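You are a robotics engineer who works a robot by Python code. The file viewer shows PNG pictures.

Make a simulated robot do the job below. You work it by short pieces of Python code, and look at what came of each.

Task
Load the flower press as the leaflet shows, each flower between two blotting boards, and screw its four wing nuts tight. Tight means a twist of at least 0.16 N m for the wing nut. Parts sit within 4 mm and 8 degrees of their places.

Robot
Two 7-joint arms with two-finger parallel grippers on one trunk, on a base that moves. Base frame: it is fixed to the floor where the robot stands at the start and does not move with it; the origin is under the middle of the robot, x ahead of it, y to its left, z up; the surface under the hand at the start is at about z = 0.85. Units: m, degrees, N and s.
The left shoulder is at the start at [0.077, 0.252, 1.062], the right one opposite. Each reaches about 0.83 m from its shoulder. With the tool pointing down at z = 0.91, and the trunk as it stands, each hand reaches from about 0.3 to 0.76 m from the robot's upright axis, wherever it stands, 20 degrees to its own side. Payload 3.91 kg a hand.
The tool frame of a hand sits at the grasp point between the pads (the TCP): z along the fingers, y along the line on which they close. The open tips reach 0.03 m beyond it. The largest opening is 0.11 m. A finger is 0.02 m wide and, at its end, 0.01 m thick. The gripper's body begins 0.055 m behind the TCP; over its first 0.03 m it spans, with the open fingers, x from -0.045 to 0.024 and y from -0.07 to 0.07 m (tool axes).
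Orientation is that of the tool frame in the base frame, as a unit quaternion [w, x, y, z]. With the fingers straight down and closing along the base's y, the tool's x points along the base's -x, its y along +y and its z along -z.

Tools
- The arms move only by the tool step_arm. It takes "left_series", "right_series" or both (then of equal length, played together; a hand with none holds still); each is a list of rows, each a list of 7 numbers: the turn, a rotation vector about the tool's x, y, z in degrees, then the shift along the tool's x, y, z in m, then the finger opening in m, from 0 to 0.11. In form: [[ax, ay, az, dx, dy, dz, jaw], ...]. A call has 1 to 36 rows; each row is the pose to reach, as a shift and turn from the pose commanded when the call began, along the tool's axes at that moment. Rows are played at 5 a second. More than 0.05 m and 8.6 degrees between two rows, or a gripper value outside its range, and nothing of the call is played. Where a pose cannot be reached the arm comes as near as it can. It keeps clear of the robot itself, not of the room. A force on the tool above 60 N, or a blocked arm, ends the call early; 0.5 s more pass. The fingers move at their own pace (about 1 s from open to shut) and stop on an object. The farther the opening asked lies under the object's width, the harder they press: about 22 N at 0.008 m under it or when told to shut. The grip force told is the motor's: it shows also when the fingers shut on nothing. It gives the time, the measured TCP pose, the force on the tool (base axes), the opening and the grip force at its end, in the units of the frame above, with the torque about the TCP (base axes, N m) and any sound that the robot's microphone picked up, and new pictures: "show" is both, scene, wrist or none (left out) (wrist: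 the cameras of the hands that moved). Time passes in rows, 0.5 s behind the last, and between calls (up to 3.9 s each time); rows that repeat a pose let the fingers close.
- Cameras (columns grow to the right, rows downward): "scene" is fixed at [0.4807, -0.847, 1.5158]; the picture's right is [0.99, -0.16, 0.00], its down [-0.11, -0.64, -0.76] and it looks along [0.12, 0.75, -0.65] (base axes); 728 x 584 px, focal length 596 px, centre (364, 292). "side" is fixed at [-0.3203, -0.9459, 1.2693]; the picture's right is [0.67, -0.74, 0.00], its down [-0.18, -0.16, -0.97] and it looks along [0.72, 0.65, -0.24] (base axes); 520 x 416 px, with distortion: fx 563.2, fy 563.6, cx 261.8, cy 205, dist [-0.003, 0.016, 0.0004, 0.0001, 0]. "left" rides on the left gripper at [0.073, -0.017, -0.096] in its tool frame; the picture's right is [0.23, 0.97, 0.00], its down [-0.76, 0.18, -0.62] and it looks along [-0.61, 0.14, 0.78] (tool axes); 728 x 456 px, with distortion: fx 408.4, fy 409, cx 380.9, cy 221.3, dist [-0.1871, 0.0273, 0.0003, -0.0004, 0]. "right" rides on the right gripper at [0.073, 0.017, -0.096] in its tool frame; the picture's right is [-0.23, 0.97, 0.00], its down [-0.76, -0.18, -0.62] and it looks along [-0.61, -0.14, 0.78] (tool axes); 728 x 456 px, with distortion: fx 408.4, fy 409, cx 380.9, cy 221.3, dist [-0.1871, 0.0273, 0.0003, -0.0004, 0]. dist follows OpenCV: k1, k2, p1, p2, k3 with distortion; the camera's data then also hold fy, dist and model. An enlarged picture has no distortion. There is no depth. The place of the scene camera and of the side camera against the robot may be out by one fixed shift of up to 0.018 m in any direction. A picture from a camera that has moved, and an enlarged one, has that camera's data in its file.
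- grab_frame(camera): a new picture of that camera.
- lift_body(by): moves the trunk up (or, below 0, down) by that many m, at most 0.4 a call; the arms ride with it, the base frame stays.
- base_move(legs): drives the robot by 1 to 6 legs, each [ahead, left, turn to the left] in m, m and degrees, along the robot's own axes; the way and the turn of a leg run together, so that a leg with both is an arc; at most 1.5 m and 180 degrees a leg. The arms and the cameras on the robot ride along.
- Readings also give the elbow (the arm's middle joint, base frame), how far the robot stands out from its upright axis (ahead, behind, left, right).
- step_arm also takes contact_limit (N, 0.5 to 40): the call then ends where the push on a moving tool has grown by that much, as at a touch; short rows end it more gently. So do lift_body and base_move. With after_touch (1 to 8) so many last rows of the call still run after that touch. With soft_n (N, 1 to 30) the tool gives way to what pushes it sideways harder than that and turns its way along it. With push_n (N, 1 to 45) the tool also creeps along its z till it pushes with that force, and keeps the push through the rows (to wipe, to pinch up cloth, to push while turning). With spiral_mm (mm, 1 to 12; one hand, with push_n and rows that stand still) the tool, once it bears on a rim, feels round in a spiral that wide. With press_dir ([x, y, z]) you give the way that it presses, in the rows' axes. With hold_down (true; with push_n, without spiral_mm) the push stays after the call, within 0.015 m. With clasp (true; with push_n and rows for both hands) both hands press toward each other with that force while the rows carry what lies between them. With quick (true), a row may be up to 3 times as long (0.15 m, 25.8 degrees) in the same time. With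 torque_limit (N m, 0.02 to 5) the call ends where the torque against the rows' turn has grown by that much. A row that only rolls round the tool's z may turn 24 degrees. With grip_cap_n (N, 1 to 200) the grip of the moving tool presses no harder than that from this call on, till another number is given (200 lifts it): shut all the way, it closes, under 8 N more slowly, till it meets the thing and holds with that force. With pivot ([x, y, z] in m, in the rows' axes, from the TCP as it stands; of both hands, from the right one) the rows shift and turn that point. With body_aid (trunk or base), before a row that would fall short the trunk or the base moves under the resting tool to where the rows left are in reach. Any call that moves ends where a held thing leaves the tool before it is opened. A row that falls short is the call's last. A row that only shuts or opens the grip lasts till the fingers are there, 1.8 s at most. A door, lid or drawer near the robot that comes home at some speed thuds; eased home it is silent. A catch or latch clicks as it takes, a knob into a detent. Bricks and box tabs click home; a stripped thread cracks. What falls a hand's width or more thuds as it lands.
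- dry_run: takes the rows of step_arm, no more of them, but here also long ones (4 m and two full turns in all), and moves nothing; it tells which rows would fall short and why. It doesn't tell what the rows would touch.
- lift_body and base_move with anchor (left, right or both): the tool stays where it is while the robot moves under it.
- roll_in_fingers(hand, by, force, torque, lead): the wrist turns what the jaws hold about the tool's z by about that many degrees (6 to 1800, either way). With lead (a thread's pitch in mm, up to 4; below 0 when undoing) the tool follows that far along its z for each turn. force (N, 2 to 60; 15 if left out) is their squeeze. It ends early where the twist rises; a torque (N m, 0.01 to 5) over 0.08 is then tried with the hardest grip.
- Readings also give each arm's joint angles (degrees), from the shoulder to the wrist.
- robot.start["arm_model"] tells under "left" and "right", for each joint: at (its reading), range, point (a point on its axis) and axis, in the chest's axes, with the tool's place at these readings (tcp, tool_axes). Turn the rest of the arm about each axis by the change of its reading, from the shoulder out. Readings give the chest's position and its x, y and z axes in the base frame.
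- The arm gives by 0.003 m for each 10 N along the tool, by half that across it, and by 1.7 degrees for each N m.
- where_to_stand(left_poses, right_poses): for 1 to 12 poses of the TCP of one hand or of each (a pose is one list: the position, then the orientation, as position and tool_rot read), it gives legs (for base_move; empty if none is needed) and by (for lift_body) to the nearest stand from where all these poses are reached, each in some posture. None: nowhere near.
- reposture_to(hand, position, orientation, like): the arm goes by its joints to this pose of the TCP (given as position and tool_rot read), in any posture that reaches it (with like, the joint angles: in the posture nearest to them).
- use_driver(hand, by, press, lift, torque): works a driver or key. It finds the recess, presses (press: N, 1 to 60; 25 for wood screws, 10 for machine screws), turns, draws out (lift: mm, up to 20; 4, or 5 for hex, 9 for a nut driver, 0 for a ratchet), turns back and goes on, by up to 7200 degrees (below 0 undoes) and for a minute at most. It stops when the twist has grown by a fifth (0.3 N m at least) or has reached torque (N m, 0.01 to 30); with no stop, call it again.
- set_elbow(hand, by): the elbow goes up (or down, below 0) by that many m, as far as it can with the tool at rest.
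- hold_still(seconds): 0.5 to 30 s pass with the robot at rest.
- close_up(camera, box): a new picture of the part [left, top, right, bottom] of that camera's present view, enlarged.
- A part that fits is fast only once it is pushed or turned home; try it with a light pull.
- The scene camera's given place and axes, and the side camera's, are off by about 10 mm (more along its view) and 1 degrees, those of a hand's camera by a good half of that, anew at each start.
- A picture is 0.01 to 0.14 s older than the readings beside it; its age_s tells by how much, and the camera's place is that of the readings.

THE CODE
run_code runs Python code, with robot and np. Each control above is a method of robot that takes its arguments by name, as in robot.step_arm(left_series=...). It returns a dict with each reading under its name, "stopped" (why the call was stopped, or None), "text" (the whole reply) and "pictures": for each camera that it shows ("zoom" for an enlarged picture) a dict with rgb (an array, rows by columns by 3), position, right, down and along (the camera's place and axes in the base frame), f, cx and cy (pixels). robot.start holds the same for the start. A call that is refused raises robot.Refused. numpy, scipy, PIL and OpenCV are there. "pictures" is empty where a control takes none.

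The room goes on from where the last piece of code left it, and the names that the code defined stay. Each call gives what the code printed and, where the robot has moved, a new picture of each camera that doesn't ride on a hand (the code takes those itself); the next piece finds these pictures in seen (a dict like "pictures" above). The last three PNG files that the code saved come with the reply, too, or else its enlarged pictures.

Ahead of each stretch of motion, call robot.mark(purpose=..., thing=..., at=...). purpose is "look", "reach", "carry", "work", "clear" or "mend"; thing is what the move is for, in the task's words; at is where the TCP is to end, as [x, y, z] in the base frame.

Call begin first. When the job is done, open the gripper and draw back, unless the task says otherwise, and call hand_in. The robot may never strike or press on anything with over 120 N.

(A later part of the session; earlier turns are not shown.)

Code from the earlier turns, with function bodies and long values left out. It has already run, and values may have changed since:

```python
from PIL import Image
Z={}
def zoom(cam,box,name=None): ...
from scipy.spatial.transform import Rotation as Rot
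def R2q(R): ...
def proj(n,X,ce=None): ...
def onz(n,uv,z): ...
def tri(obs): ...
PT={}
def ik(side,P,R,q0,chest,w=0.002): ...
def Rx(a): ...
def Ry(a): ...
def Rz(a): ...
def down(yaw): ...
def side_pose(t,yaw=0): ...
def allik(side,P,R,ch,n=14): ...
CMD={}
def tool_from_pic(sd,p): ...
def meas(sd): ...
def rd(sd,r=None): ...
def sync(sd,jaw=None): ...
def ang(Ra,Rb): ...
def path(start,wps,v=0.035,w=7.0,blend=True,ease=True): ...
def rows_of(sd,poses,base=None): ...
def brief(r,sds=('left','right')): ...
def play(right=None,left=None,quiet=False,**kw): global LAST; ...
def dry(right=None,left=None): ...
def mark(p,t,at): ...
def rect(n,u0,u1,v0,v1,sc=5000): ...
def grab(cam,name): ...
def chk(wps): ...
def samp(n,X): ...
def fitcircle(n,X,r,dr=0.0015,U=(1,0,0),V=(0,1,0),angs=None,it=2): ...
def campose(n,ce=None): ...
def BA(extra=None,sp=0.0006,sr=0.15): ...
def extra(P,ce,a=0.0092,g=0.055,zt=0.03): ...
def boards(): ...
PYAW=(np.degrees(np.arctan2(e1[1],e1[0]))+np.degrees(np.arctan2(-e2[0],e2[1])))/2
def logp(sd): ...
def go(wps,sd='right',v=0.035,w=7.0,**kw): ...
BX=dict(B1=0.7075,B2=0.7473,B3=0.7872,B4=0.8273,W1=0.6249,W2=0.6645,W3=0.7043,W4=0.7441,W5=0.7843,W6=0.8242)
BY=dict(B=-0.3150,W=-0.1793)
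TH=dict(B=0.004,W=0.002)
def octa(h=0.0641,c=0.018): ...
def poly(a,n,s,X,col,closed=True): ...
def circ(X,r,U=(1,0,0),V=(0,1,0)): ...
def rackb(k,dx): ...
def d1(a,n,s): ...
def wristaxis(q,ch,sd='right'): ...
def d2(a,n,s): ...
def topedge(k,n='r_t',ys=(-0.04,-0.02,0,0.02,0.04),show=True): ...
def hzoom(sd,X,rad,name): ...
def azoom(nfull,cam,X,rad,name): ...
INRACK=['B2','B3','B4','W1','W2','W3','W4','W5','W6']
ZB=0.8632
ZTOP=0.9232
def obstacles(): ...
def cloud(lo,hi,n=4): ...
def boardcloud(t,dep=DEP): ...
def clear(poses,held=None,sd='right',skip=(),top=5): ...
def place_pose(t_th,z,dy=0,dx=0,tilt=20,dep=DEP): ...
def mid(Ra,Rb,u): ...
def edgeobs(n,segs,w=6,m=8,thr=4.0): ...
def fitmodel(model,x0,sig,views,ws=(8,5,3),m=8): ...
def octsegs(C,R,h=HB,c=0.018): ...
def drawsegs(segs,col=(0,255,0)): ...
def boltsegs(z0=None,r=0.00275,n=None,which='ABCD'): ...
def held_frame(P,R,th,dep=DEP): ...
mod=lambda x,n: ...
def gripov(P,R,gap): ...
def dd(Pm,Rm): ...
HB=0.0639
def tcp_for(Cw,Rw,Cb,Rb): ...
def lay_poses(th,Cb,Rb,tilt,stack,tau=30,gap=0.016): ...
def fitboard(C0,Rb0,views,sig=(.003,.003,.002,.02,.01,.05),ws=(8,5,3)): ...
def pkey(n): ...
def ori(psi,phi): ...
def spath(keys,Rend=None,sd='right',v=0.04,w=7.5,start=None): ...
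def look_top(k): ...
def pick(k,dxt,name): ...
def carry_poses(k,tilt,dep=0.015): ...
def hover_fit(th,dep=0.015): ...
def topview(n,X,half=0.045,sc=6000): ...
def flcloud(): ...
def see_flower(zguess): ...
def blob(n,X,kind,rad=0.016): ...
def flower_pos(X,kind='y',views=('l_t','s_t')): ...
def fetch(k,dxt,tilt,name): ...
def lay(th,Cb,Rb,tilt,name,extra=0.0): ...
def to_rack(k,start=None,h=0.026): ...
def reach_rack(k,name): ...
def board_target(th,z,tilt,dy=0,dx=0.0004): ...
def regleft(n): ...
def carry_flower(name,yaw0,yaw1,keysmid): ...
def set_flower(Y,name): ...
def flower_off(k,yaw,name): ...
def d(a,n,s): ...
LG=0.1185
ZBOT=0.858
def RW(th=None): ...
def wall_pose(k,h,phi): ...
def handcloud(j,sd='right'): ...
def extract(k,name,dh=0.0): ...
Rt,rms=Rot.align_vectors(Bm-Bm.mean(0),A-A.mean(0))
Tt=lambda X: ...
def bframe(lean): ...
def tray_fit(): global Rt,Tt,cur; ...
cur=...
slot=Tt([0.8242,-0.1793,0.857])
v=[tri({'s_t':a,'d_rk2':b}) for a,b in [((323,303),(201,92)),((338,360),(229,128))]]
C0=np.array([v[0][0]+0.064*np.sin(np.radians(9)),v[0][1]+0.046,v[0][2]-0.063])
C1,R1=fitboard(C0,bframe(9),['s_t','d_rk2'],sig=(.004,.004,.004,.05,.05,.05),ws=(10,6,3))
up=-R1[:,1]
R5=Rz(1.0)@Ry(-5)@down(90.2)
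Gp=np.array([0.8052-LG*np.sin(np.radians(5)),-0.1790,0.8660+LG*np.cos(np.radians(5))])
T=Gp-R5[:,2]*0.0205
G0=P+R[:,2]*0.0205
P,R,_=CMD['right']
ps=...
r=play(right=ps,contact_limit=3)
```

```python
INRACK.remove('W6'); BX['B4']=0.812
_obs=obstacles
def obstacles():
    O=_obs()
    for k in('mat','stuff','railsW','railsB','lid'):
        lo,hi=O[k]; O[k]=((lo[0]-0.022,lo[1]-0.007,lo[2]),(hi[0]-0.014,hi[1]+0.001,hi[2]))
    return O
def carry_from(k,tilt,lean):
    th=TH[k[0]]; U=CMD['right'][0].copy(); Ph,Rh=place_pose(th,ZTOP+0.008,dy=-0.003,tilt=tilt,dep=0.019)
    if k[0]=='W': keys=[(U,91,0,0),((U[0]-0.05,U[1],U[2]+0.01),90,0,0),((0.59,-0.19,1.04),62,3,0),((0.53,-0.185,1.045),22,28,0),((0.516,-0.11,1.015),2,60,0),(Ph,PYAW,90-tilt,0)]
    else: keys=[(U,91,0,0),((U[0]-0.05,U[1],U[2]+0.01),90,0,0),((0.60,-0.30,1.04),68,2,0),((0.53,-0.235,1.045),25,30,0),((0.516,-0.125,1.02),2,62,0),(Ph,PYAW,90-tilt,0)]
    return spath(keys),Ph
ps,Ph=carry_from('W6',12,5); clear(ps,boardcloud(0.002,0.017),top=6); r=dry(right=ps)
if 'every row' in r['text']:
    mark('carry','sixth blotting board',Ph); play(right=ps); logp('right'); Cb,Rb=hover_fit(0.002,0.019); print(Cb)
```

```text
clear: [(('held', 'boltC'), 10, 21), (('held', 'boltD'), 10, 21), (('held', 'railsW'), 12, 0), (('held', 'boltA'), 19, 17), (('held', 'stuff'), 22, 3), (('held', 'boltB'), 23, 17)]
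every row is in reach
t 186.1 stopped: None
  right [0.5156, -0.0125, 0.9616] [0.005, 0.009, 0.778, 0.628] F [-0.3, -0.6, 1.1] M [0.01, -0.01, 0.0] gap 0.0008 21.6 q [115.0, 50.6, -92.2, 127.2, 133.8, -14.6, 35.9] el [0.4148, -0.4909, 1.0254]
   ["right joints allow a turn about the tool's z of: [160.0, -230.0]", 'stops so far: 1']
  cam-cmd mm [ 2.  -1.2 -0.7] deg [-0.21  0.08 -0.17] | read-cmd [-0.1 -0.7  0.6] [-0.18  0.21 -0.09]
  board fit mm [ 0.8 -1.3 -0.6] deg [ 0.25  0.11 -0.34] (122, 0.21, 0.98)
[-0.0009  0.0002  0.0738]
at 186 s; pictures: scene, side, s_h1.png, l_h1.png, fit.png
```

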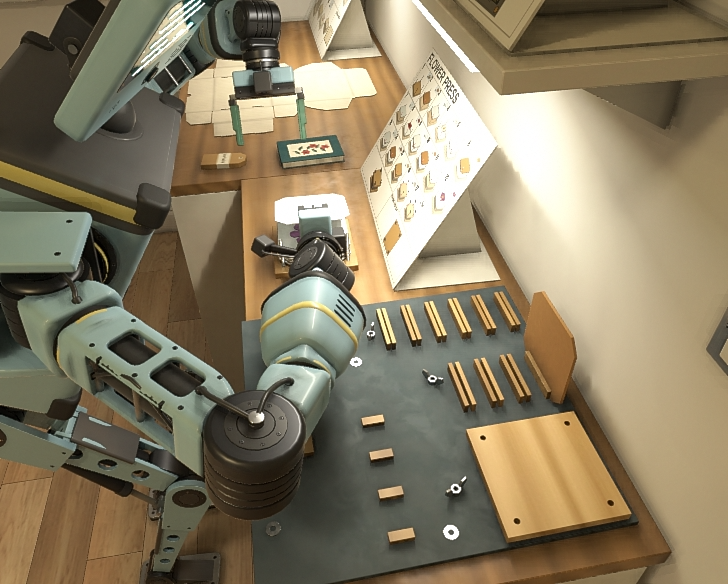

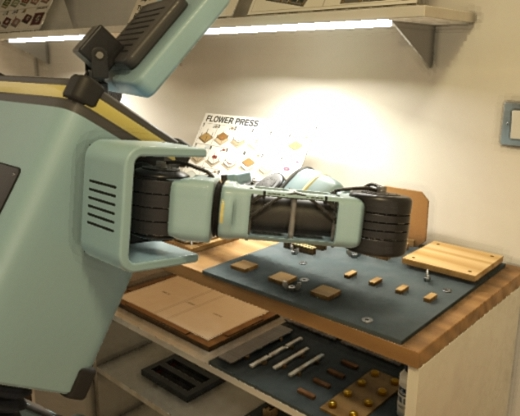

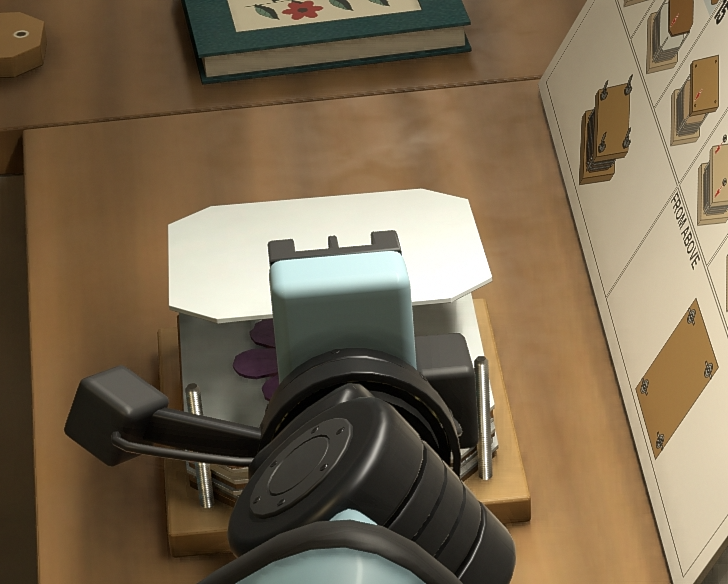

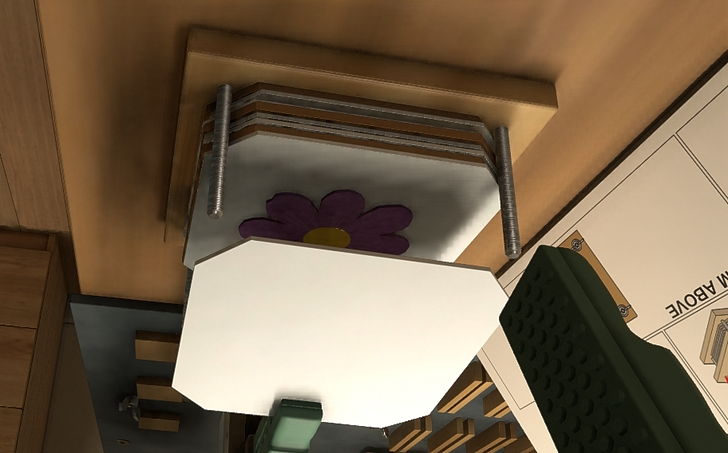

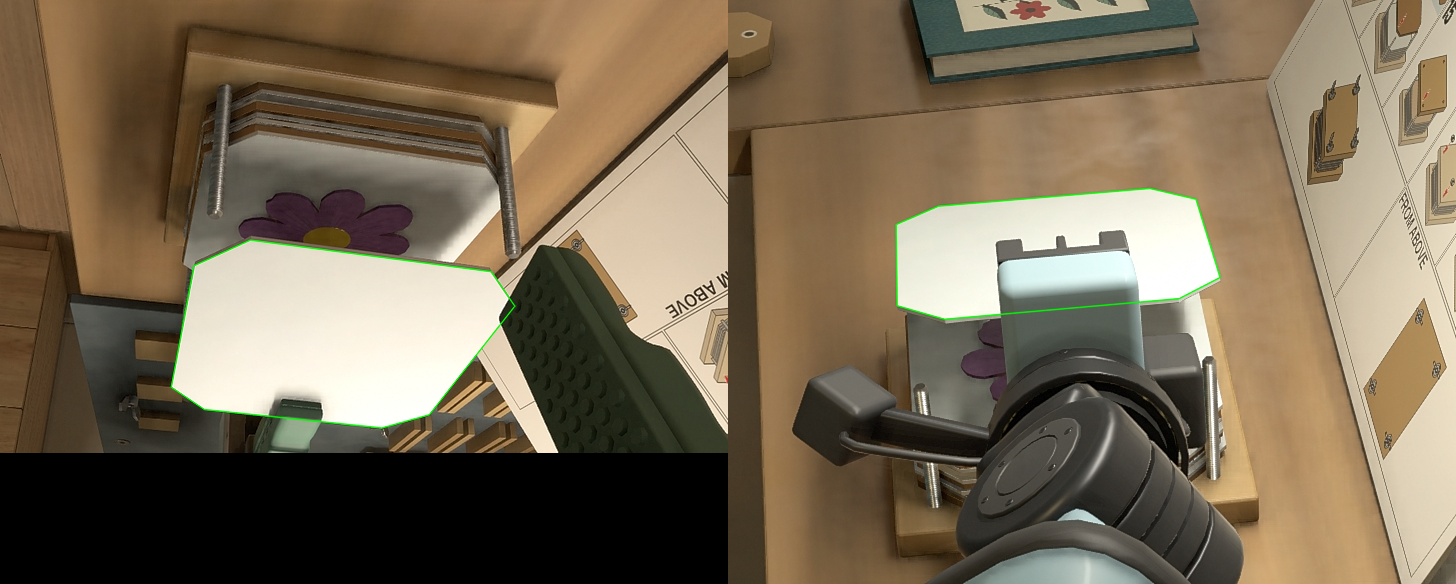

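```python
Cb[2]=0.5*(Cb[2]+0.0752); Cb[0]*=0.6; STACK=ZB+0.0264
C1,R1=lay(0.002,Cb,Rb,12,'sixth blotting board',0.002)
zoom('scene',[485,280,615,420],'s_b4'); zoom('side',[355,175,445,255],'d_b4');
```

```text
overlap 19.3 beta 8.9
  clear: [(('body', 'stuff'), 21, 6), (('body', 'table'), 28, 6), (('wrist', 'stuff'), 28, 6)]
t 189.8 stopped: None
  right [0.5145, -0.0288, 0.9225] [0.004, 0.006, 0.866, 0.499] F [0.3, 0.6, 0.1] M [-0.01, 0.03, -0.01] gap 0.0158 0.0 q [138.8, 45.9, -116.5, 127.3, 127.7, -15.1, 48.3] el [0.4245, -0.4744, 1.1159]
   ["right joints allow a turn about the tool's z of: [150.0, -240.0]", 'stops so far: 1']
  cam-cmd mm [ 0.1 -1.2  0.6] deg [0.2  0.07 0.  ] | read-cmd [-1.2 -1.  -0. ] [ 0.15 -0.06 -0.11]
  board fit mm [-0.6  0.6  0.6] deg [-0.85  0.22 -0.26] (114, 0.22, 0.89)
at 190 s; pictures: scene, side, fit.png, s_b4.png, d_b4.png
```

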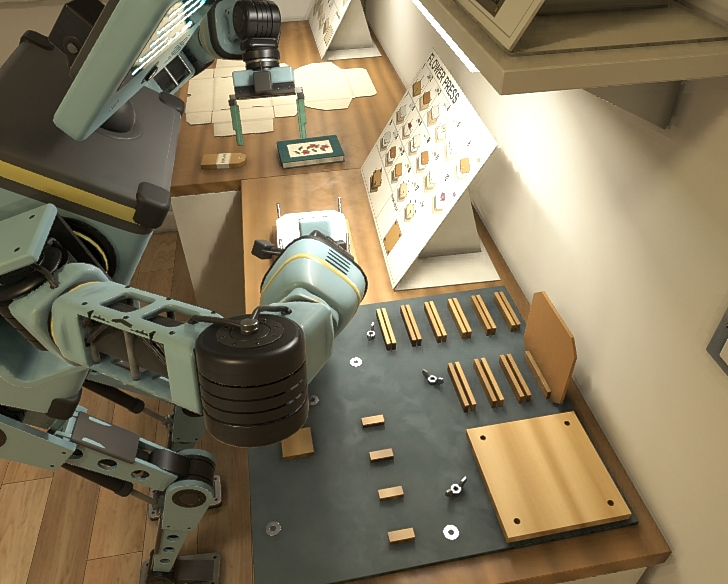

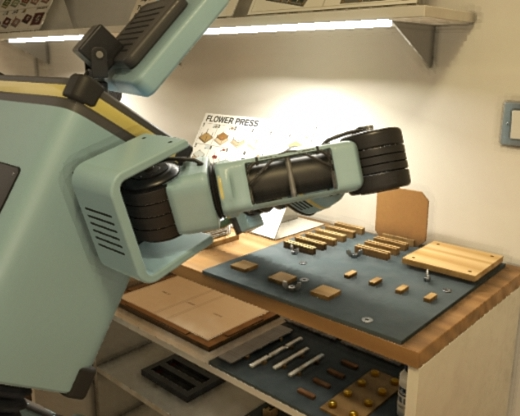

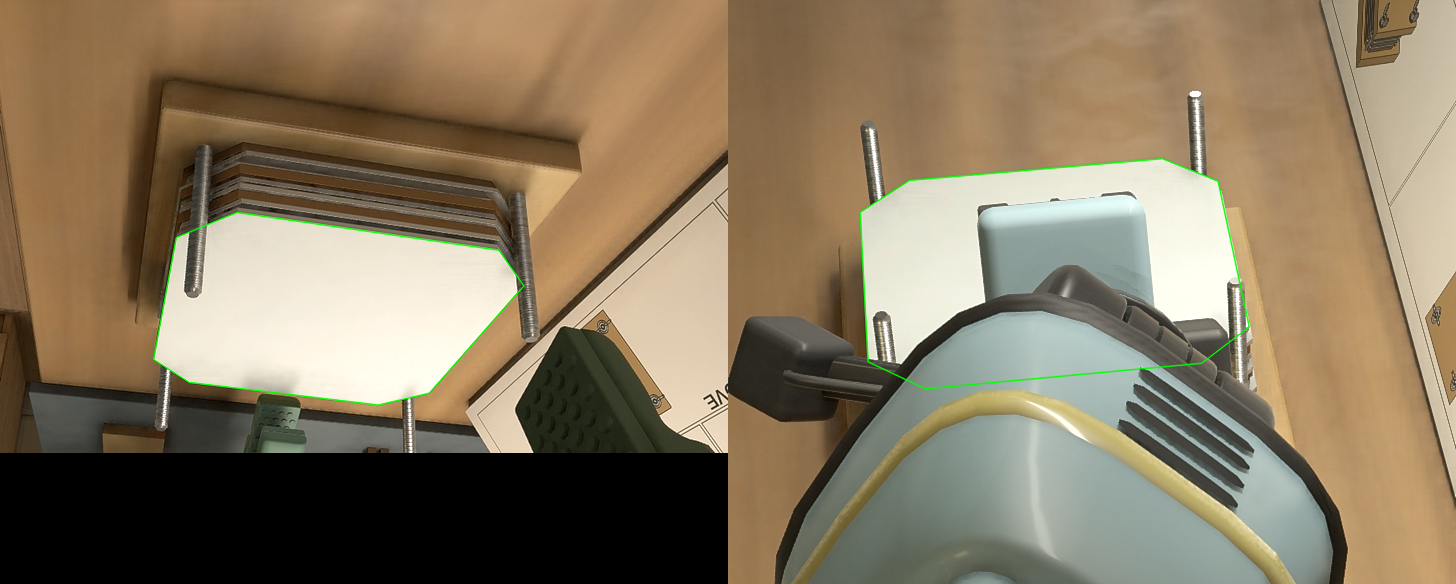

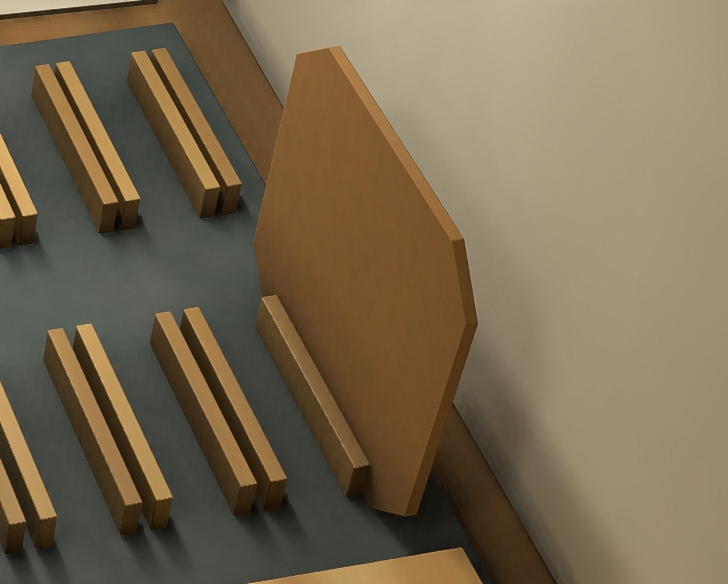

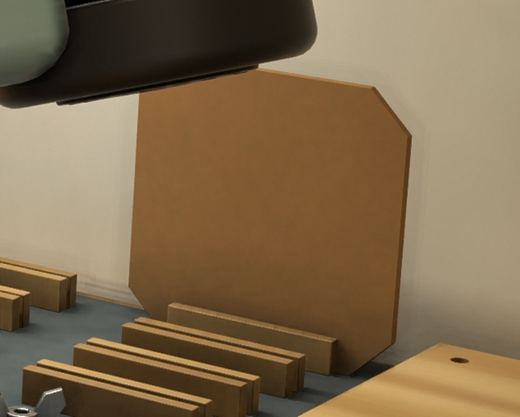

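```python
zoom('left',[335,85,435,200],'l_t'); zoom('left',[440,95,550,170],'l_t2')
Image.fromarray(np.hstack([Z['l_t']['rgb'],Z['l_t2']['rgb']])).save('o1.png')
v=[tri({'s_b4':a,'d_b4':b}) for a,b in [((452,240),(371,87)),((464,325),(407,137)),((404,516),(394,342))]]; print(v)
print('rail front top',tri({'s_b4':(353,468),'d_b4':(332,341)}),tri({'s_b4':(263,297),'d_b4':(169,305)}),'B3 slot',onz('s_b4',(255,485),0.8735),onz('s_b4',(271,482),0.8735))
C0=np.array([v[0][0]-0.064*np.sin(np.radians(4)),v[0][1]+0.046,v[0][2]-0.0638])
C1,R1=fitboard(C0,bframe(-4),['s_b4','d_b4'],sig=(.004,.004,.004,.05,.05,.05),ws=(8,5,3))
up=-R1[:,1]; print('centre',C1,'lean',np.degrees(np.arcsin(-up[0])),'yaw',np.degrees(np.arctan2(-R1[0,0],R1[1,0])),'bottom',C1-up*HB,'top',C1+up*HB)
```

```text
[array([ 0.8092, -0.3605,  0.9856]), array([ 0.8093, -0.3783,  0.9669]), array([ 0.8087, -0.3799,  0.8774])]
rail front top [ 0.8022 -0.355   0.8737] [ 0.8016 -0.2751  0.8731] B3 slot [ 0.7676 -0.3559  0.8735] [ 0.7733 -0.3556  0.8735]
  board fit mm [-0.6 -2.2  1. ] deg [ 0.47 -1.37  1.75] (98, 0.42, 0.79)
centre [ 0.8042 -0.3167  0.9228] lean -2.6370777398725758 yaw 1.751197118797185 bottom [ 0.8013 -0.3162  0.859 ] top [ 0.8071 -0.3171  0.9867]
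at 190 s; pictures: l_t2.png, o1.png, fit.png
```

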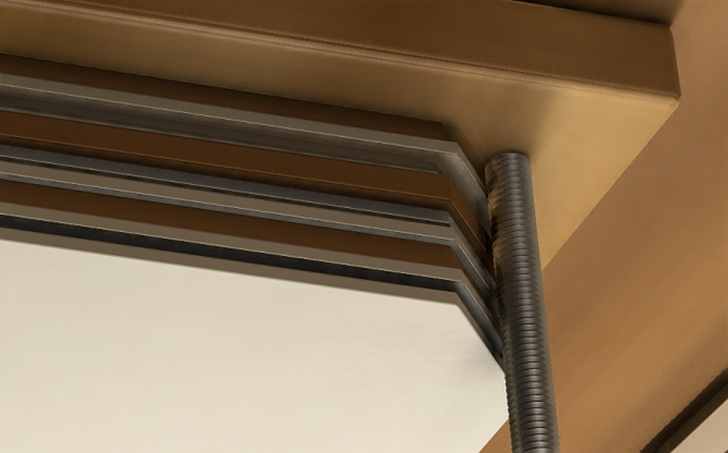

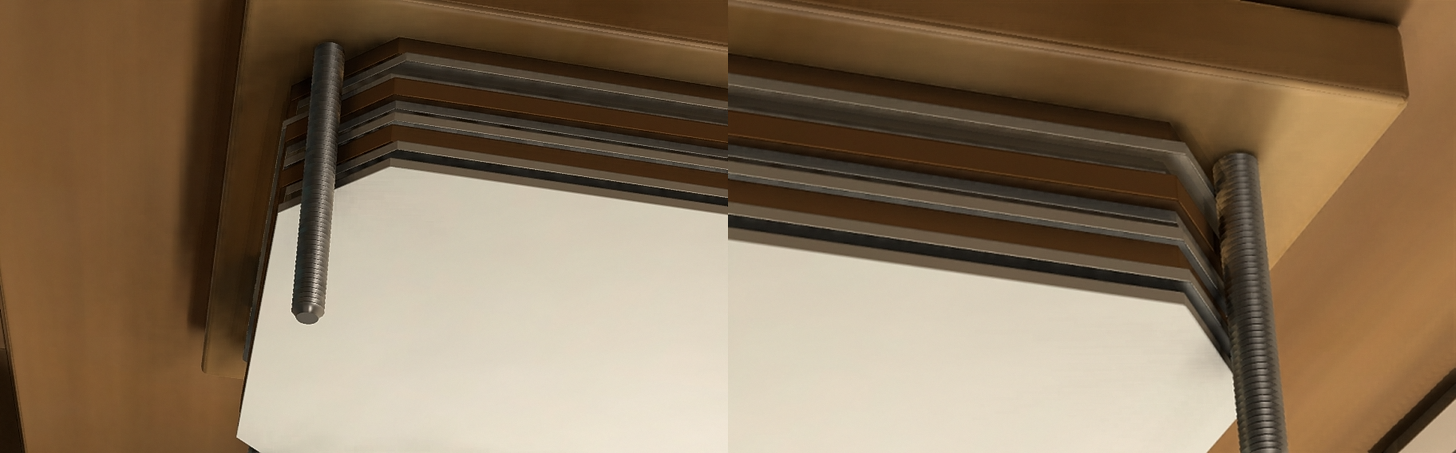

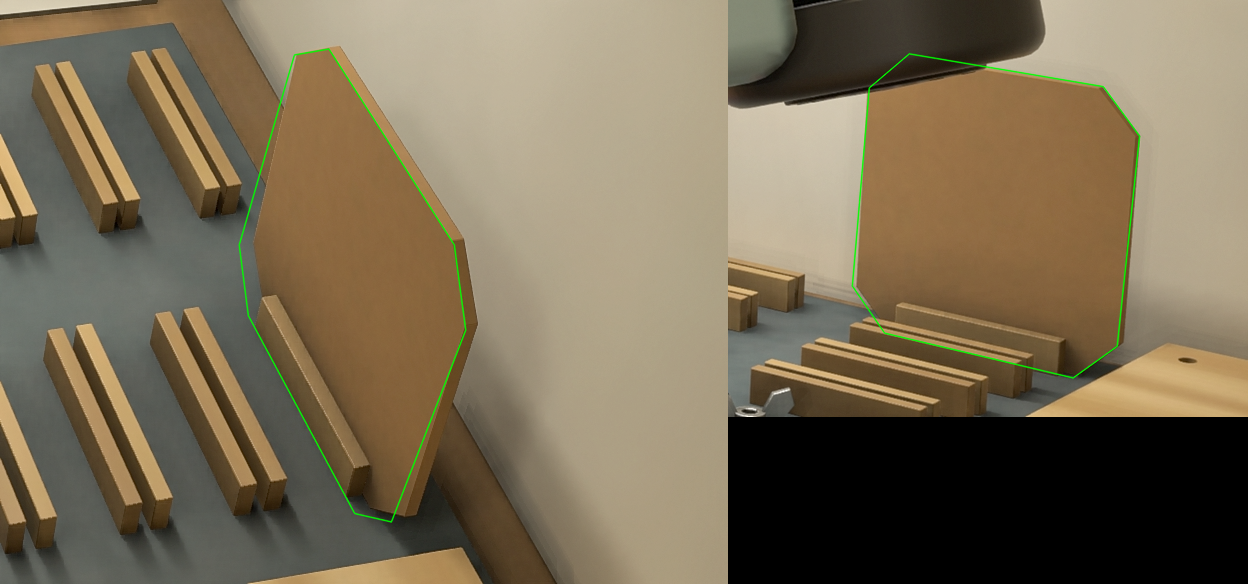

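```python
STACK=ZB+0.0306; BX['B4']=0.8100; BY['B']=-0.3147
R3=Rz(1.0)@Ry(-3)@down(90.2)
Gp=np.array([0.8107-LG*np.sin(np.radians(3)),BY['B'],ZBOT+LG]); G4=Gp-R3[:,2]*0.0205; H4=G4+[-0.0005,0,0.026]
P=CMD['right'][0]
ps=spath([(P,PYAW,60,0),(P+[0,-0.015,0.04],5,50,0.02),((0.56,-0.17,1.005),48,20,0.026),((0.72,-0.295,1.025),86,2,0.026),((0.785,BY['B'],H4[2]+0.001),91,0,0.026),(H4,91.2,0,0.026)],Rend=R3,v=0.036)
ps=ps[:-1]+path(ps[-2],[ps[-1]],v=0.004,ease=False)
clear(ps,top=6); r=dry(right=ps)
if 'every row' in r['text']:
    mark('reach','fourth brown card',G4); play(right=ps); logp('right'); dxt=look_top('B4'); zoom('scene',[500,160,640,340],'s_t')
    print([round(onz('r_t',(0,0),0.87)[0],3)]); zoom('right',[380,0,560,150],'r_slot')
```

```text
clear: [(('body', 'wall'), 5, 21), (('fing', 'B4'), 9, 20), (('wrist', 'wall'), 19, 21), (('wrist', 'brk'), 22, 21), (('fing', 'wall'), 29, 21), (('fing', 'boltA'), 45, 0)]
every row is in reach
t 194.6 stopped: None
  right [0.8029, -0.3162, 1.0228] [-0.017, 0.712, -0.702, 0.016] F [0.6, -0.6, -0.2] M [0.01, -0.02, -0.01] gap 0.0262 0.0 q [139.7, 19.8, -101.9, 29.8, 102.9, -98.4, -81.3] el [0.4929, -0.3366, 1.1454]
   ["right joints allow a turn about the tool's z of: [250.0, -90.0]", 'stops so far: 1']
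  cam-cmd mm [-1.1  0.2 -0.2] deg [ 0.14  0.3  -0.25] | read-cmd [-0.  -1.5 -0.2] [ 0.07  0.33 -0.39]
  edge [ 1.7  1.1  0.6  0.2 -0.2] board minus tool axis 7.0
[np.float64(0.928)]
at 195 s; pictures: scene, side, r_t.png, s_t.png, r_slot.png
```

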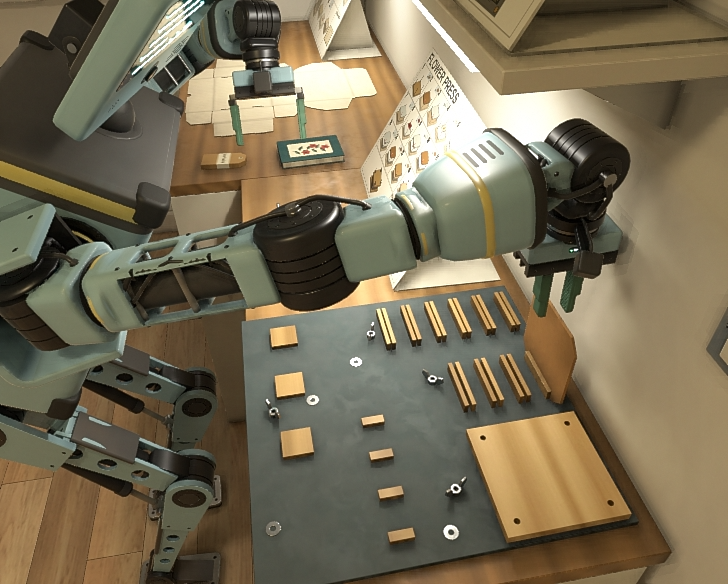

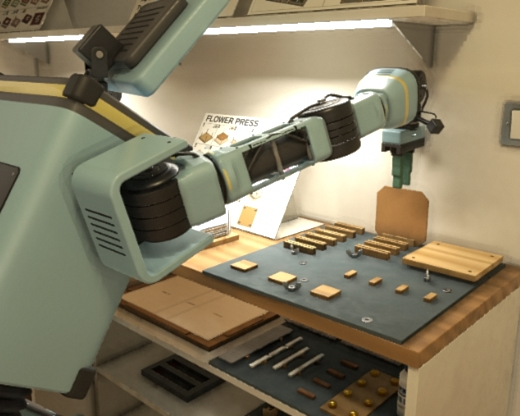

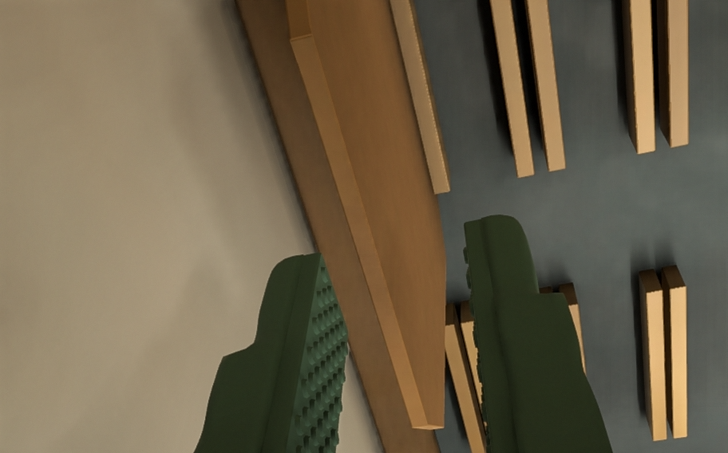

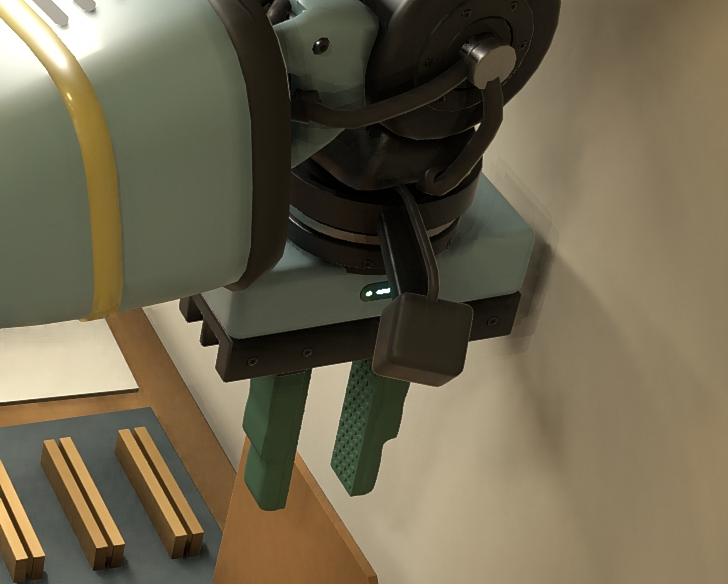

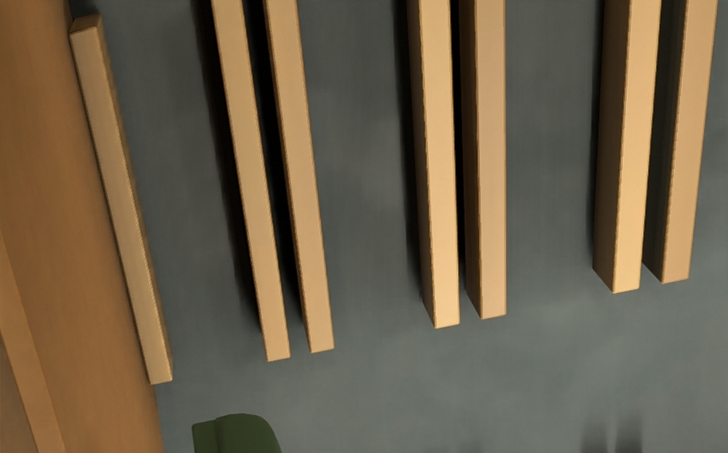

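```python
R3=Rz(1.4)@Ry(-3)@down(90.2); G4=Gp-R3[:,2]*0.0205
mark('reach','fourth brown card',G4)
r=play(right=path(CMD['right'],[(G4,R3,0.024)],v=0.008),contact_limit=4)
if not r['stopped']:
    r=play(right=[[G4,R3,0.012],[G4,R3,0.004],[G4,R3,0.0],[G4,R3,0.0]]); logp('right')
```

```text
t 196.2 stopped: None
  right [0.8037, -0.314, 0.9972] [-0.018, 0.715, -0.698, 0.017] F [-0.6, 0.4, -0.1] M [-0.02, 0.02, 0.02] gap 0.0241 0.0 q [137.7, 22.1, -101.3, 34.6, 102.0, -95.8, -79.4] el [0.4897, -0.3486, 1.1361]
   ["right joints allow a turn about the tool's z of: [250.0, -90.0]", 'stops so far: 1']
t 197.4 stopped: None
  right [0.8027, -0.3143, 0.9973] [-0.018, 0.716, -0.698, 0.018] F [1.1, -0.1, 1.0] M [-0.01, -0.1, -0.04] gap 0.003 22.0 q [137.7, 22.1, -101.2, 34.7, 102.0, -95.6, -79.3] el [0.4902, -0.3487, 1.1355]
   ["right joints allow a turn about the tool's z of: [250.0, -90.0]", 'stops so far: 1']
  cam-cmd mm [ 1.3 -0.3  1.3] deg [ 0.03  0.   -0.3 ] | read-cmd [-0.7  0.4  0.3] [-0.03  0.08 -0.14]
at 197 s; pictures: scene, side
```

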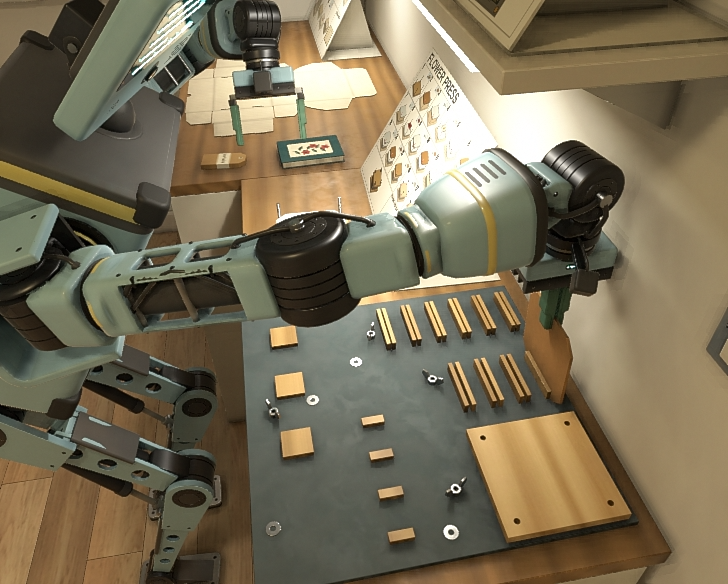

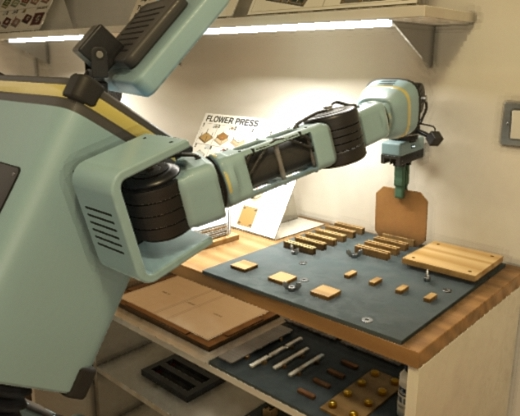

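```python
P,R,_=CMD['right']
ps=[[P+[0.0007-0.03*h,0,h],R,0.0] for h in(0.001,0.004,0.008,0.012,0.016,0.020,0.025)]
mark('carry','fourth brown card',ps[-1][0]); r=play(right=ps,contact_limit=4); logp('right')
if not r['stopped'] and r['right_contact_force'][2]>-2:
    INRACK.remove('B4')
    ps,Ph=carry_from('B4',12,3); clear(ps,boardcloud(0.004,0.017),top=6); r=dry(right=ps)
    if 'every row' in r['text']:
        mark('carry','fourth brown card',Ph); play(right=ps); logp('right'); Cb,Rb=hover_fit(0.004,0.019); print(Cb)
```

```text
t 199.2 stopped: None
  right [0.804, -0.3135, 1.0222] [-0.018, 0.716, -0.698, 0.016] F [-1.2, 0.2, 0.7] M [0.03, 0.0, 0.0] gap 0.003 22.1 q [139.1, 19.0, -100.4, 28.1, 101.5, -98.8, -82.6] el [0.494, -0.3319, 1.1453]
   ["right joints allow a turn about the tool's z of: [250.0, -90.0]", 'stops so far: 1']
  cam-cmd mm [ 0.5  0.2 -0.3] deg [-0.01  0.23 -0.16] | read-cmd [0.6 1.2 0.2] [ 0.13  0.25 -0.14]
  clear: [(('held', 'boltC'), 11, 21), (('held', 'boltD'), 11, 21), (('held', 'railsB'), 12, 0), (('held', 'stuff'), 22, 3), (('body', 'wall'), 26, 0), (('wrist', 'brk'), 28, 0)]
every row is in reach
t 204.0 stopped: None
  right [0.5145, -0.0119, 0.9624] [0.005, 0.007, 0.778, 0.628] F [-0.4, 0.4, -0.3] M [0.0, -0.01, 0.0] gap 0.003 21.8 q [117.6, 50.5, -94.3, 127.4, 138.3, -13.8, 32.5] el [0.4175, -0.4896, 1.0317]
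   ["right joints allow a turn about the tool's z of: [160.0, -230.0]", 'stops so far: 1']
  cam-cmd mm [1.7 0.1 0.2] deg [-0.11  0.07 -0.04] | read-cmd [-1.2 -0.4  0.4] [-0.18  0.06  0.09]
  board fit mm [-1.1 -0.5 -0.4] deg [0.2  0.24 0.04] (123, 0.25, 0.93)
[0.0011 0.0015 0.0744]
at 204 s; pictures: scene, side, s_h1.png, l_h1.png, fit.png
```

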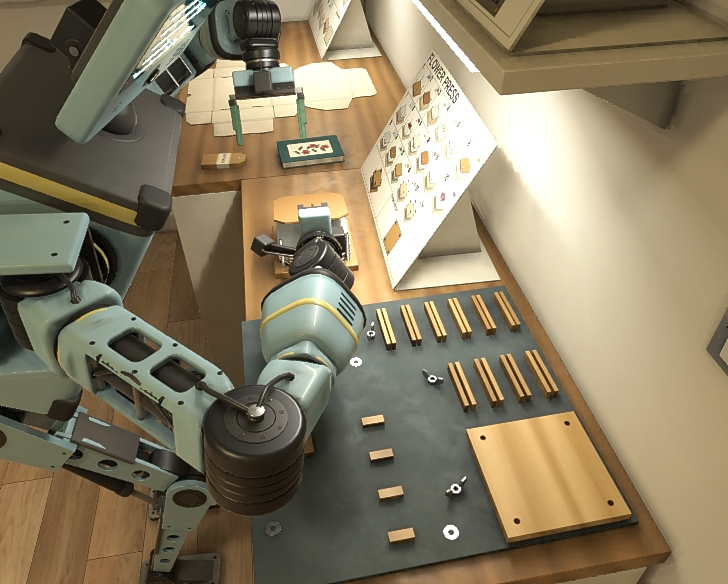

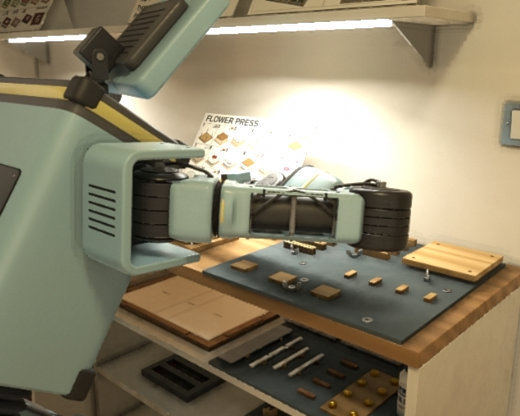

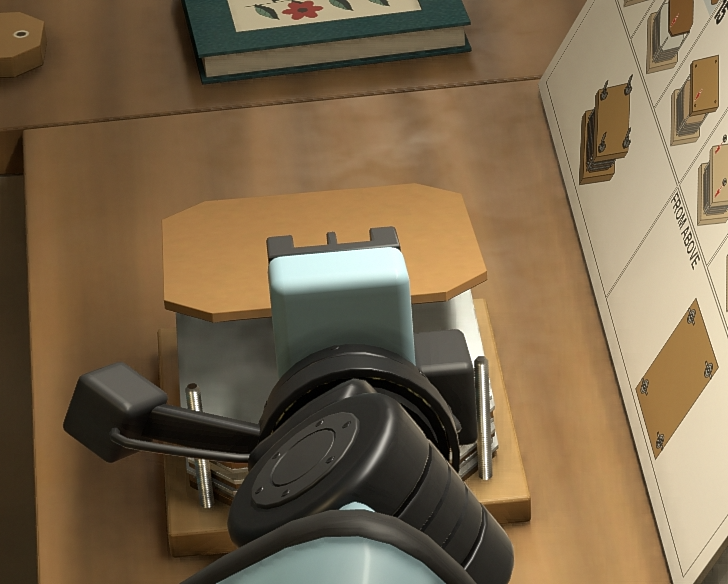

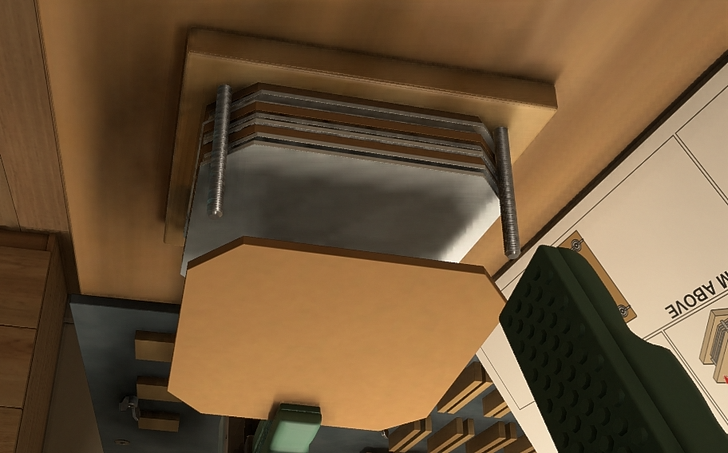

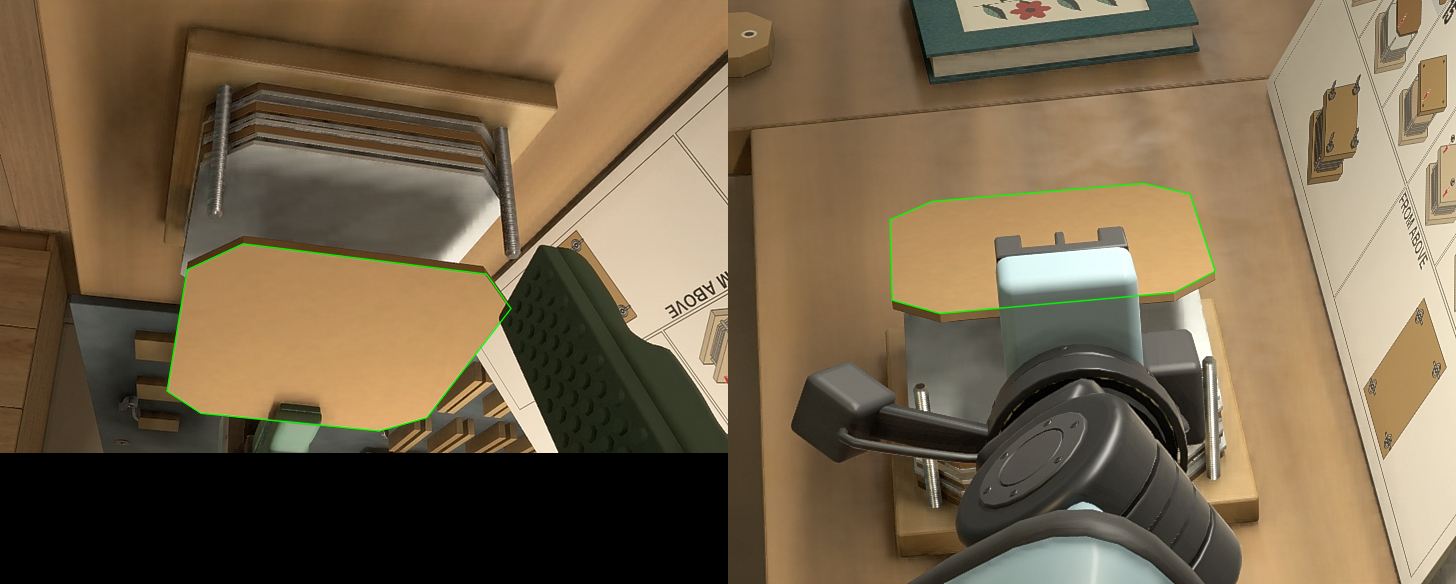

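```python
Cb[2]=0.5*(Cb[2]+0.0752)
C1,R1=lay(0.004,Cb,Rb,12,'fourth brown card')
zoom('scene',[455,395,645,555],'s_lid3'); zoom('side',[395,225,515,300],'d_lid3')
```

```text
overlap 19.0 beta 8.9
  clear: [(('body', 'stuff'), 25, 6), (('body', 'table'), 33, 6), (('wrist', 'stuff'), 33, 6)]
t 207.6 stopped: None
  right [0.5162, -0.0282, 0.9264] [0.006, 0.007, 0.866, 0.499] F [-0.2, 0.0, -0.5] M [0.0, 0.03, -0.02] gap 0.0155 0.1 q [142.3, 45.2, -119.1, 127.3, 133.4, -13.9, 44.1] el [0.4244, -0.4679, 1.1272]
   ["right joints allow a turn about the tool's z of: [150.0, -240.0]", 'stops so far: 1']
  cam-cmd mm [ 1.5 -0.2  0.4] deg [-0.03 -0.01 -0.03] | read-cmd [-0.6 -0.1 -0.3] [ 0.1   0.04 -0.  ]
  board fit mm [-0.1 -1.7 -0.4] deg [-0.32  0.06 -0.4 ] (116, 0.34, 0.86)
at 208 s; pictures: scene, side, fit.png, s_lid3.png, d_lid3.png
```

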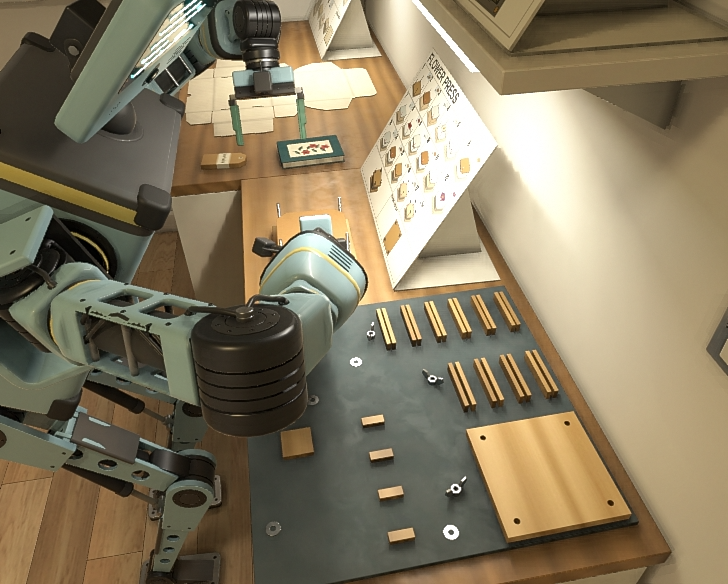

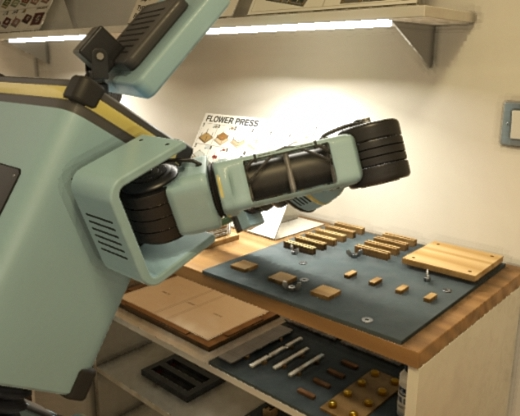

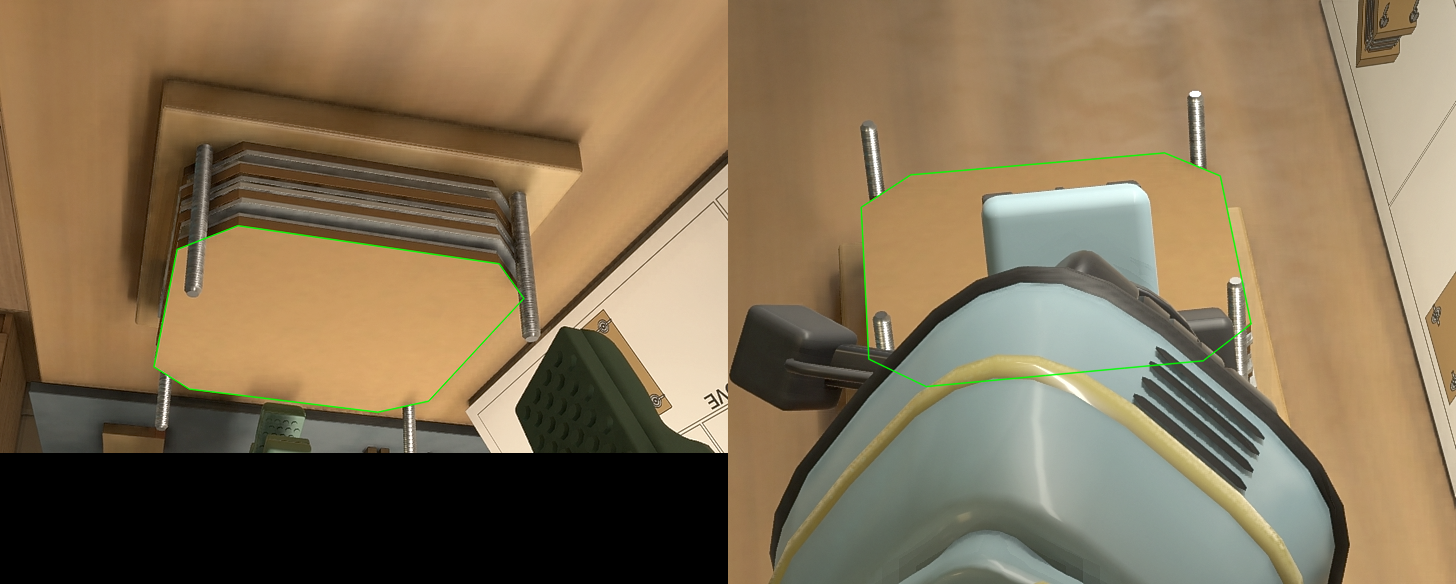

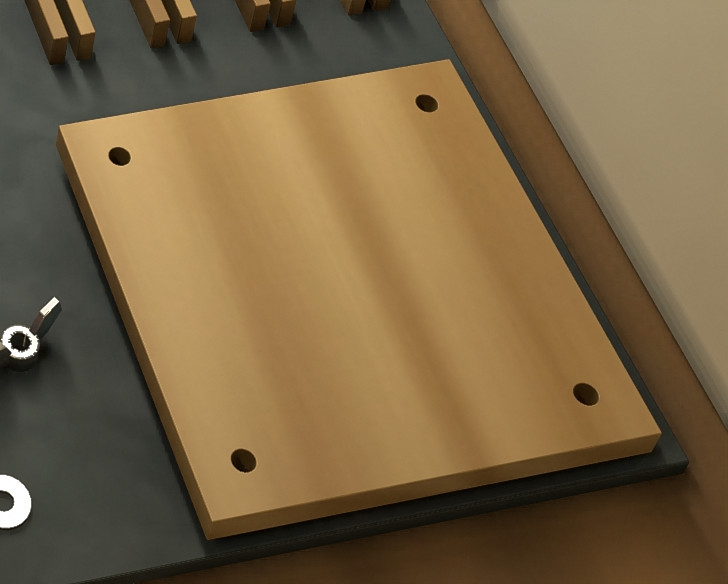

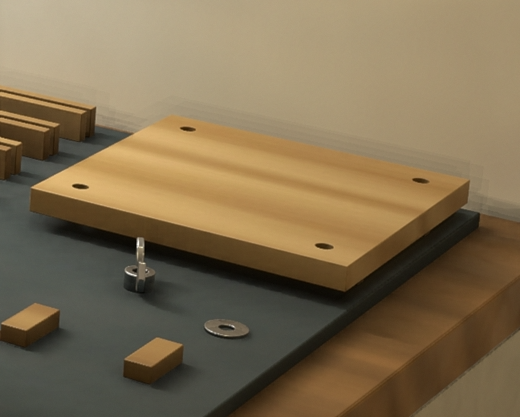

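```python
STACK=0.8981
hs={k:tri({'s_lid3':a,'d_lid3':b}) for k,a,b in [('hD',(119,156),(80,186)),('hC',(426,103),(188,128)),('hB',(586,394),(420,180)),('hA',(243,460),(324,245))]}
for k in hs:
    X,r_,_=fitcircle('s_lid3',onz('s_lid3',proj('s_lid3',hs[k]),0.8773),0.0033,dr=0.001); hs[k]=X; print(k,X,r_)
LC=np.mean(list(hs.values()),0); e1=hs['hB']-hs['hA']+hs['hC']-hs['hD']; e2=hs['hD']-hs['hA']+hs['hC']-hs['hB']
LYAW=(np.degrees(np.arctan2(e1[1],e1[0]))+np.degrees(np.arctan2(-e2[0],e2[1])))/2; print(LC,LYAW,np.linalg.norm(e1)/2,np.linalg.norm(e2)/2)
print('corners',[onz('s_lid3',uv,0.8773) for uv in[(60,126),(450,59),(661,433),(211,521)]])
print('drawers',onz('l_2',(240,171),0),onz('l_2',(283,176),0),onz('l_2',(150,162),0))
Pr=np.array([0.58,-0.10,0.99]); Pl=np.array([0.58,0.10,0.99]); JW=0.05
P=CMD['right'][0]
pr=spath([(P,PYAW,60,0),(P+[0,-0.03,0.025],5,48,0.02),((0.54,-0.11,0.985),45,18,0.035),(Pr,90,0,JW)],v=0.035)
pl=path(CMD['left'],[((0.53,0.19,1.0),mid(CMD['left'][1],down(-90),0.6),0.08),(Pl,down(-90),JW)],v=0.016,w=3)
print(len(pr),len(pl)); n=max(len(pr),len(pl)); pr+= [pr[-1]]*(n-len(pr)); pl+=[pl[-1]]*(n-len(pl))
clear(pr,top=3); clear(pl,sd='left',top=3); dry(right=pr,left=pl)
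def two(C,half,yaw=0,jaw=JW):
    A=Rz(yaw); return [np.array(C)-A[:,1]*half,down(90+yaw),jaw],[np.array(C)+A[:,1]*half,down(-90+yaw),jaw]
def emu(seq,base):
    o=np.array([0.1033,-0.0017,0])-np.array([*base,0]); return [[s[0][0]+o,s[0][1],s[0][2]] for s in seq],[[s[1][0]+o,s[1][1],s[1][2]] for s in seq]
for bs in [(0.09,-0.47),(0.09,-0.42)]:
    a,b=emu([two((0.60,bs[1],0.99),0.1),two((0.749,-0.47,0.93),0.094),two((0.749,-0.47,0.892),0.094),two((0.749,-0.47,0.892),0.08),two((0.749,-0.47,0.93),0.08),two((0.56,bs[1]+0.03,0.985),0.08)],bs)
    dry(right=[pr[-1]]+a,left=[pl[-1]]+b)
for bs in [(0.05,0.0),(0.05,-0.04)]:
    a,b=emu([two((0.517,0.063,0.985),0.08),two((0.517,0.063,0.925),0.08)],bs); dry(right=[pr[-1]]+a,left=[pl[-1]]+b)
```

```text
hD [ 0.6894 -0.4142  0.8773] 0.003887751669655701
hC [ 0.8053 -0.4114  0.8773] 0.003871295621807242
hB [ 0.8081 -0.5273  0.8773] 0.003909441430733953
hA [ 0.6922 -0.5301  0.8773] 0.003891711597490632
[ 0.7487 -0.4707  0.8773] 1.368403327647798 0.11596372657497893 0.1159179477428281
corners [array([ 0.6726, -0.3983,  0.8773]), array([ 0.822 , -0.3944,  0.8773]), array([ 0.8252, -0.5439,  0.8773]), array([ 0.6755, -0.5473,  0.8773])]
drawers [-0.1389 -1.5842  0.    ] [ 0.0964 -1.5884  0.    ] [-0.6586 -1.5851  0.    ]
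16 14
  clear: [(('fing', 'boltB'), 45, 0), (('fing', 'boltA'), 47, 0), (('body', 'stuff'), 50, 0)]
  clear: [(('fing', 'boltC'), 41, 13), (('fing', 'leaf'), 60, 13), (('fing', 'boltD'), 63, 8)]
every row is in reach
every row is in reach
every row is in reach
every row is in reach
every row is in reach
at 208 s; pictures: scene, side
```

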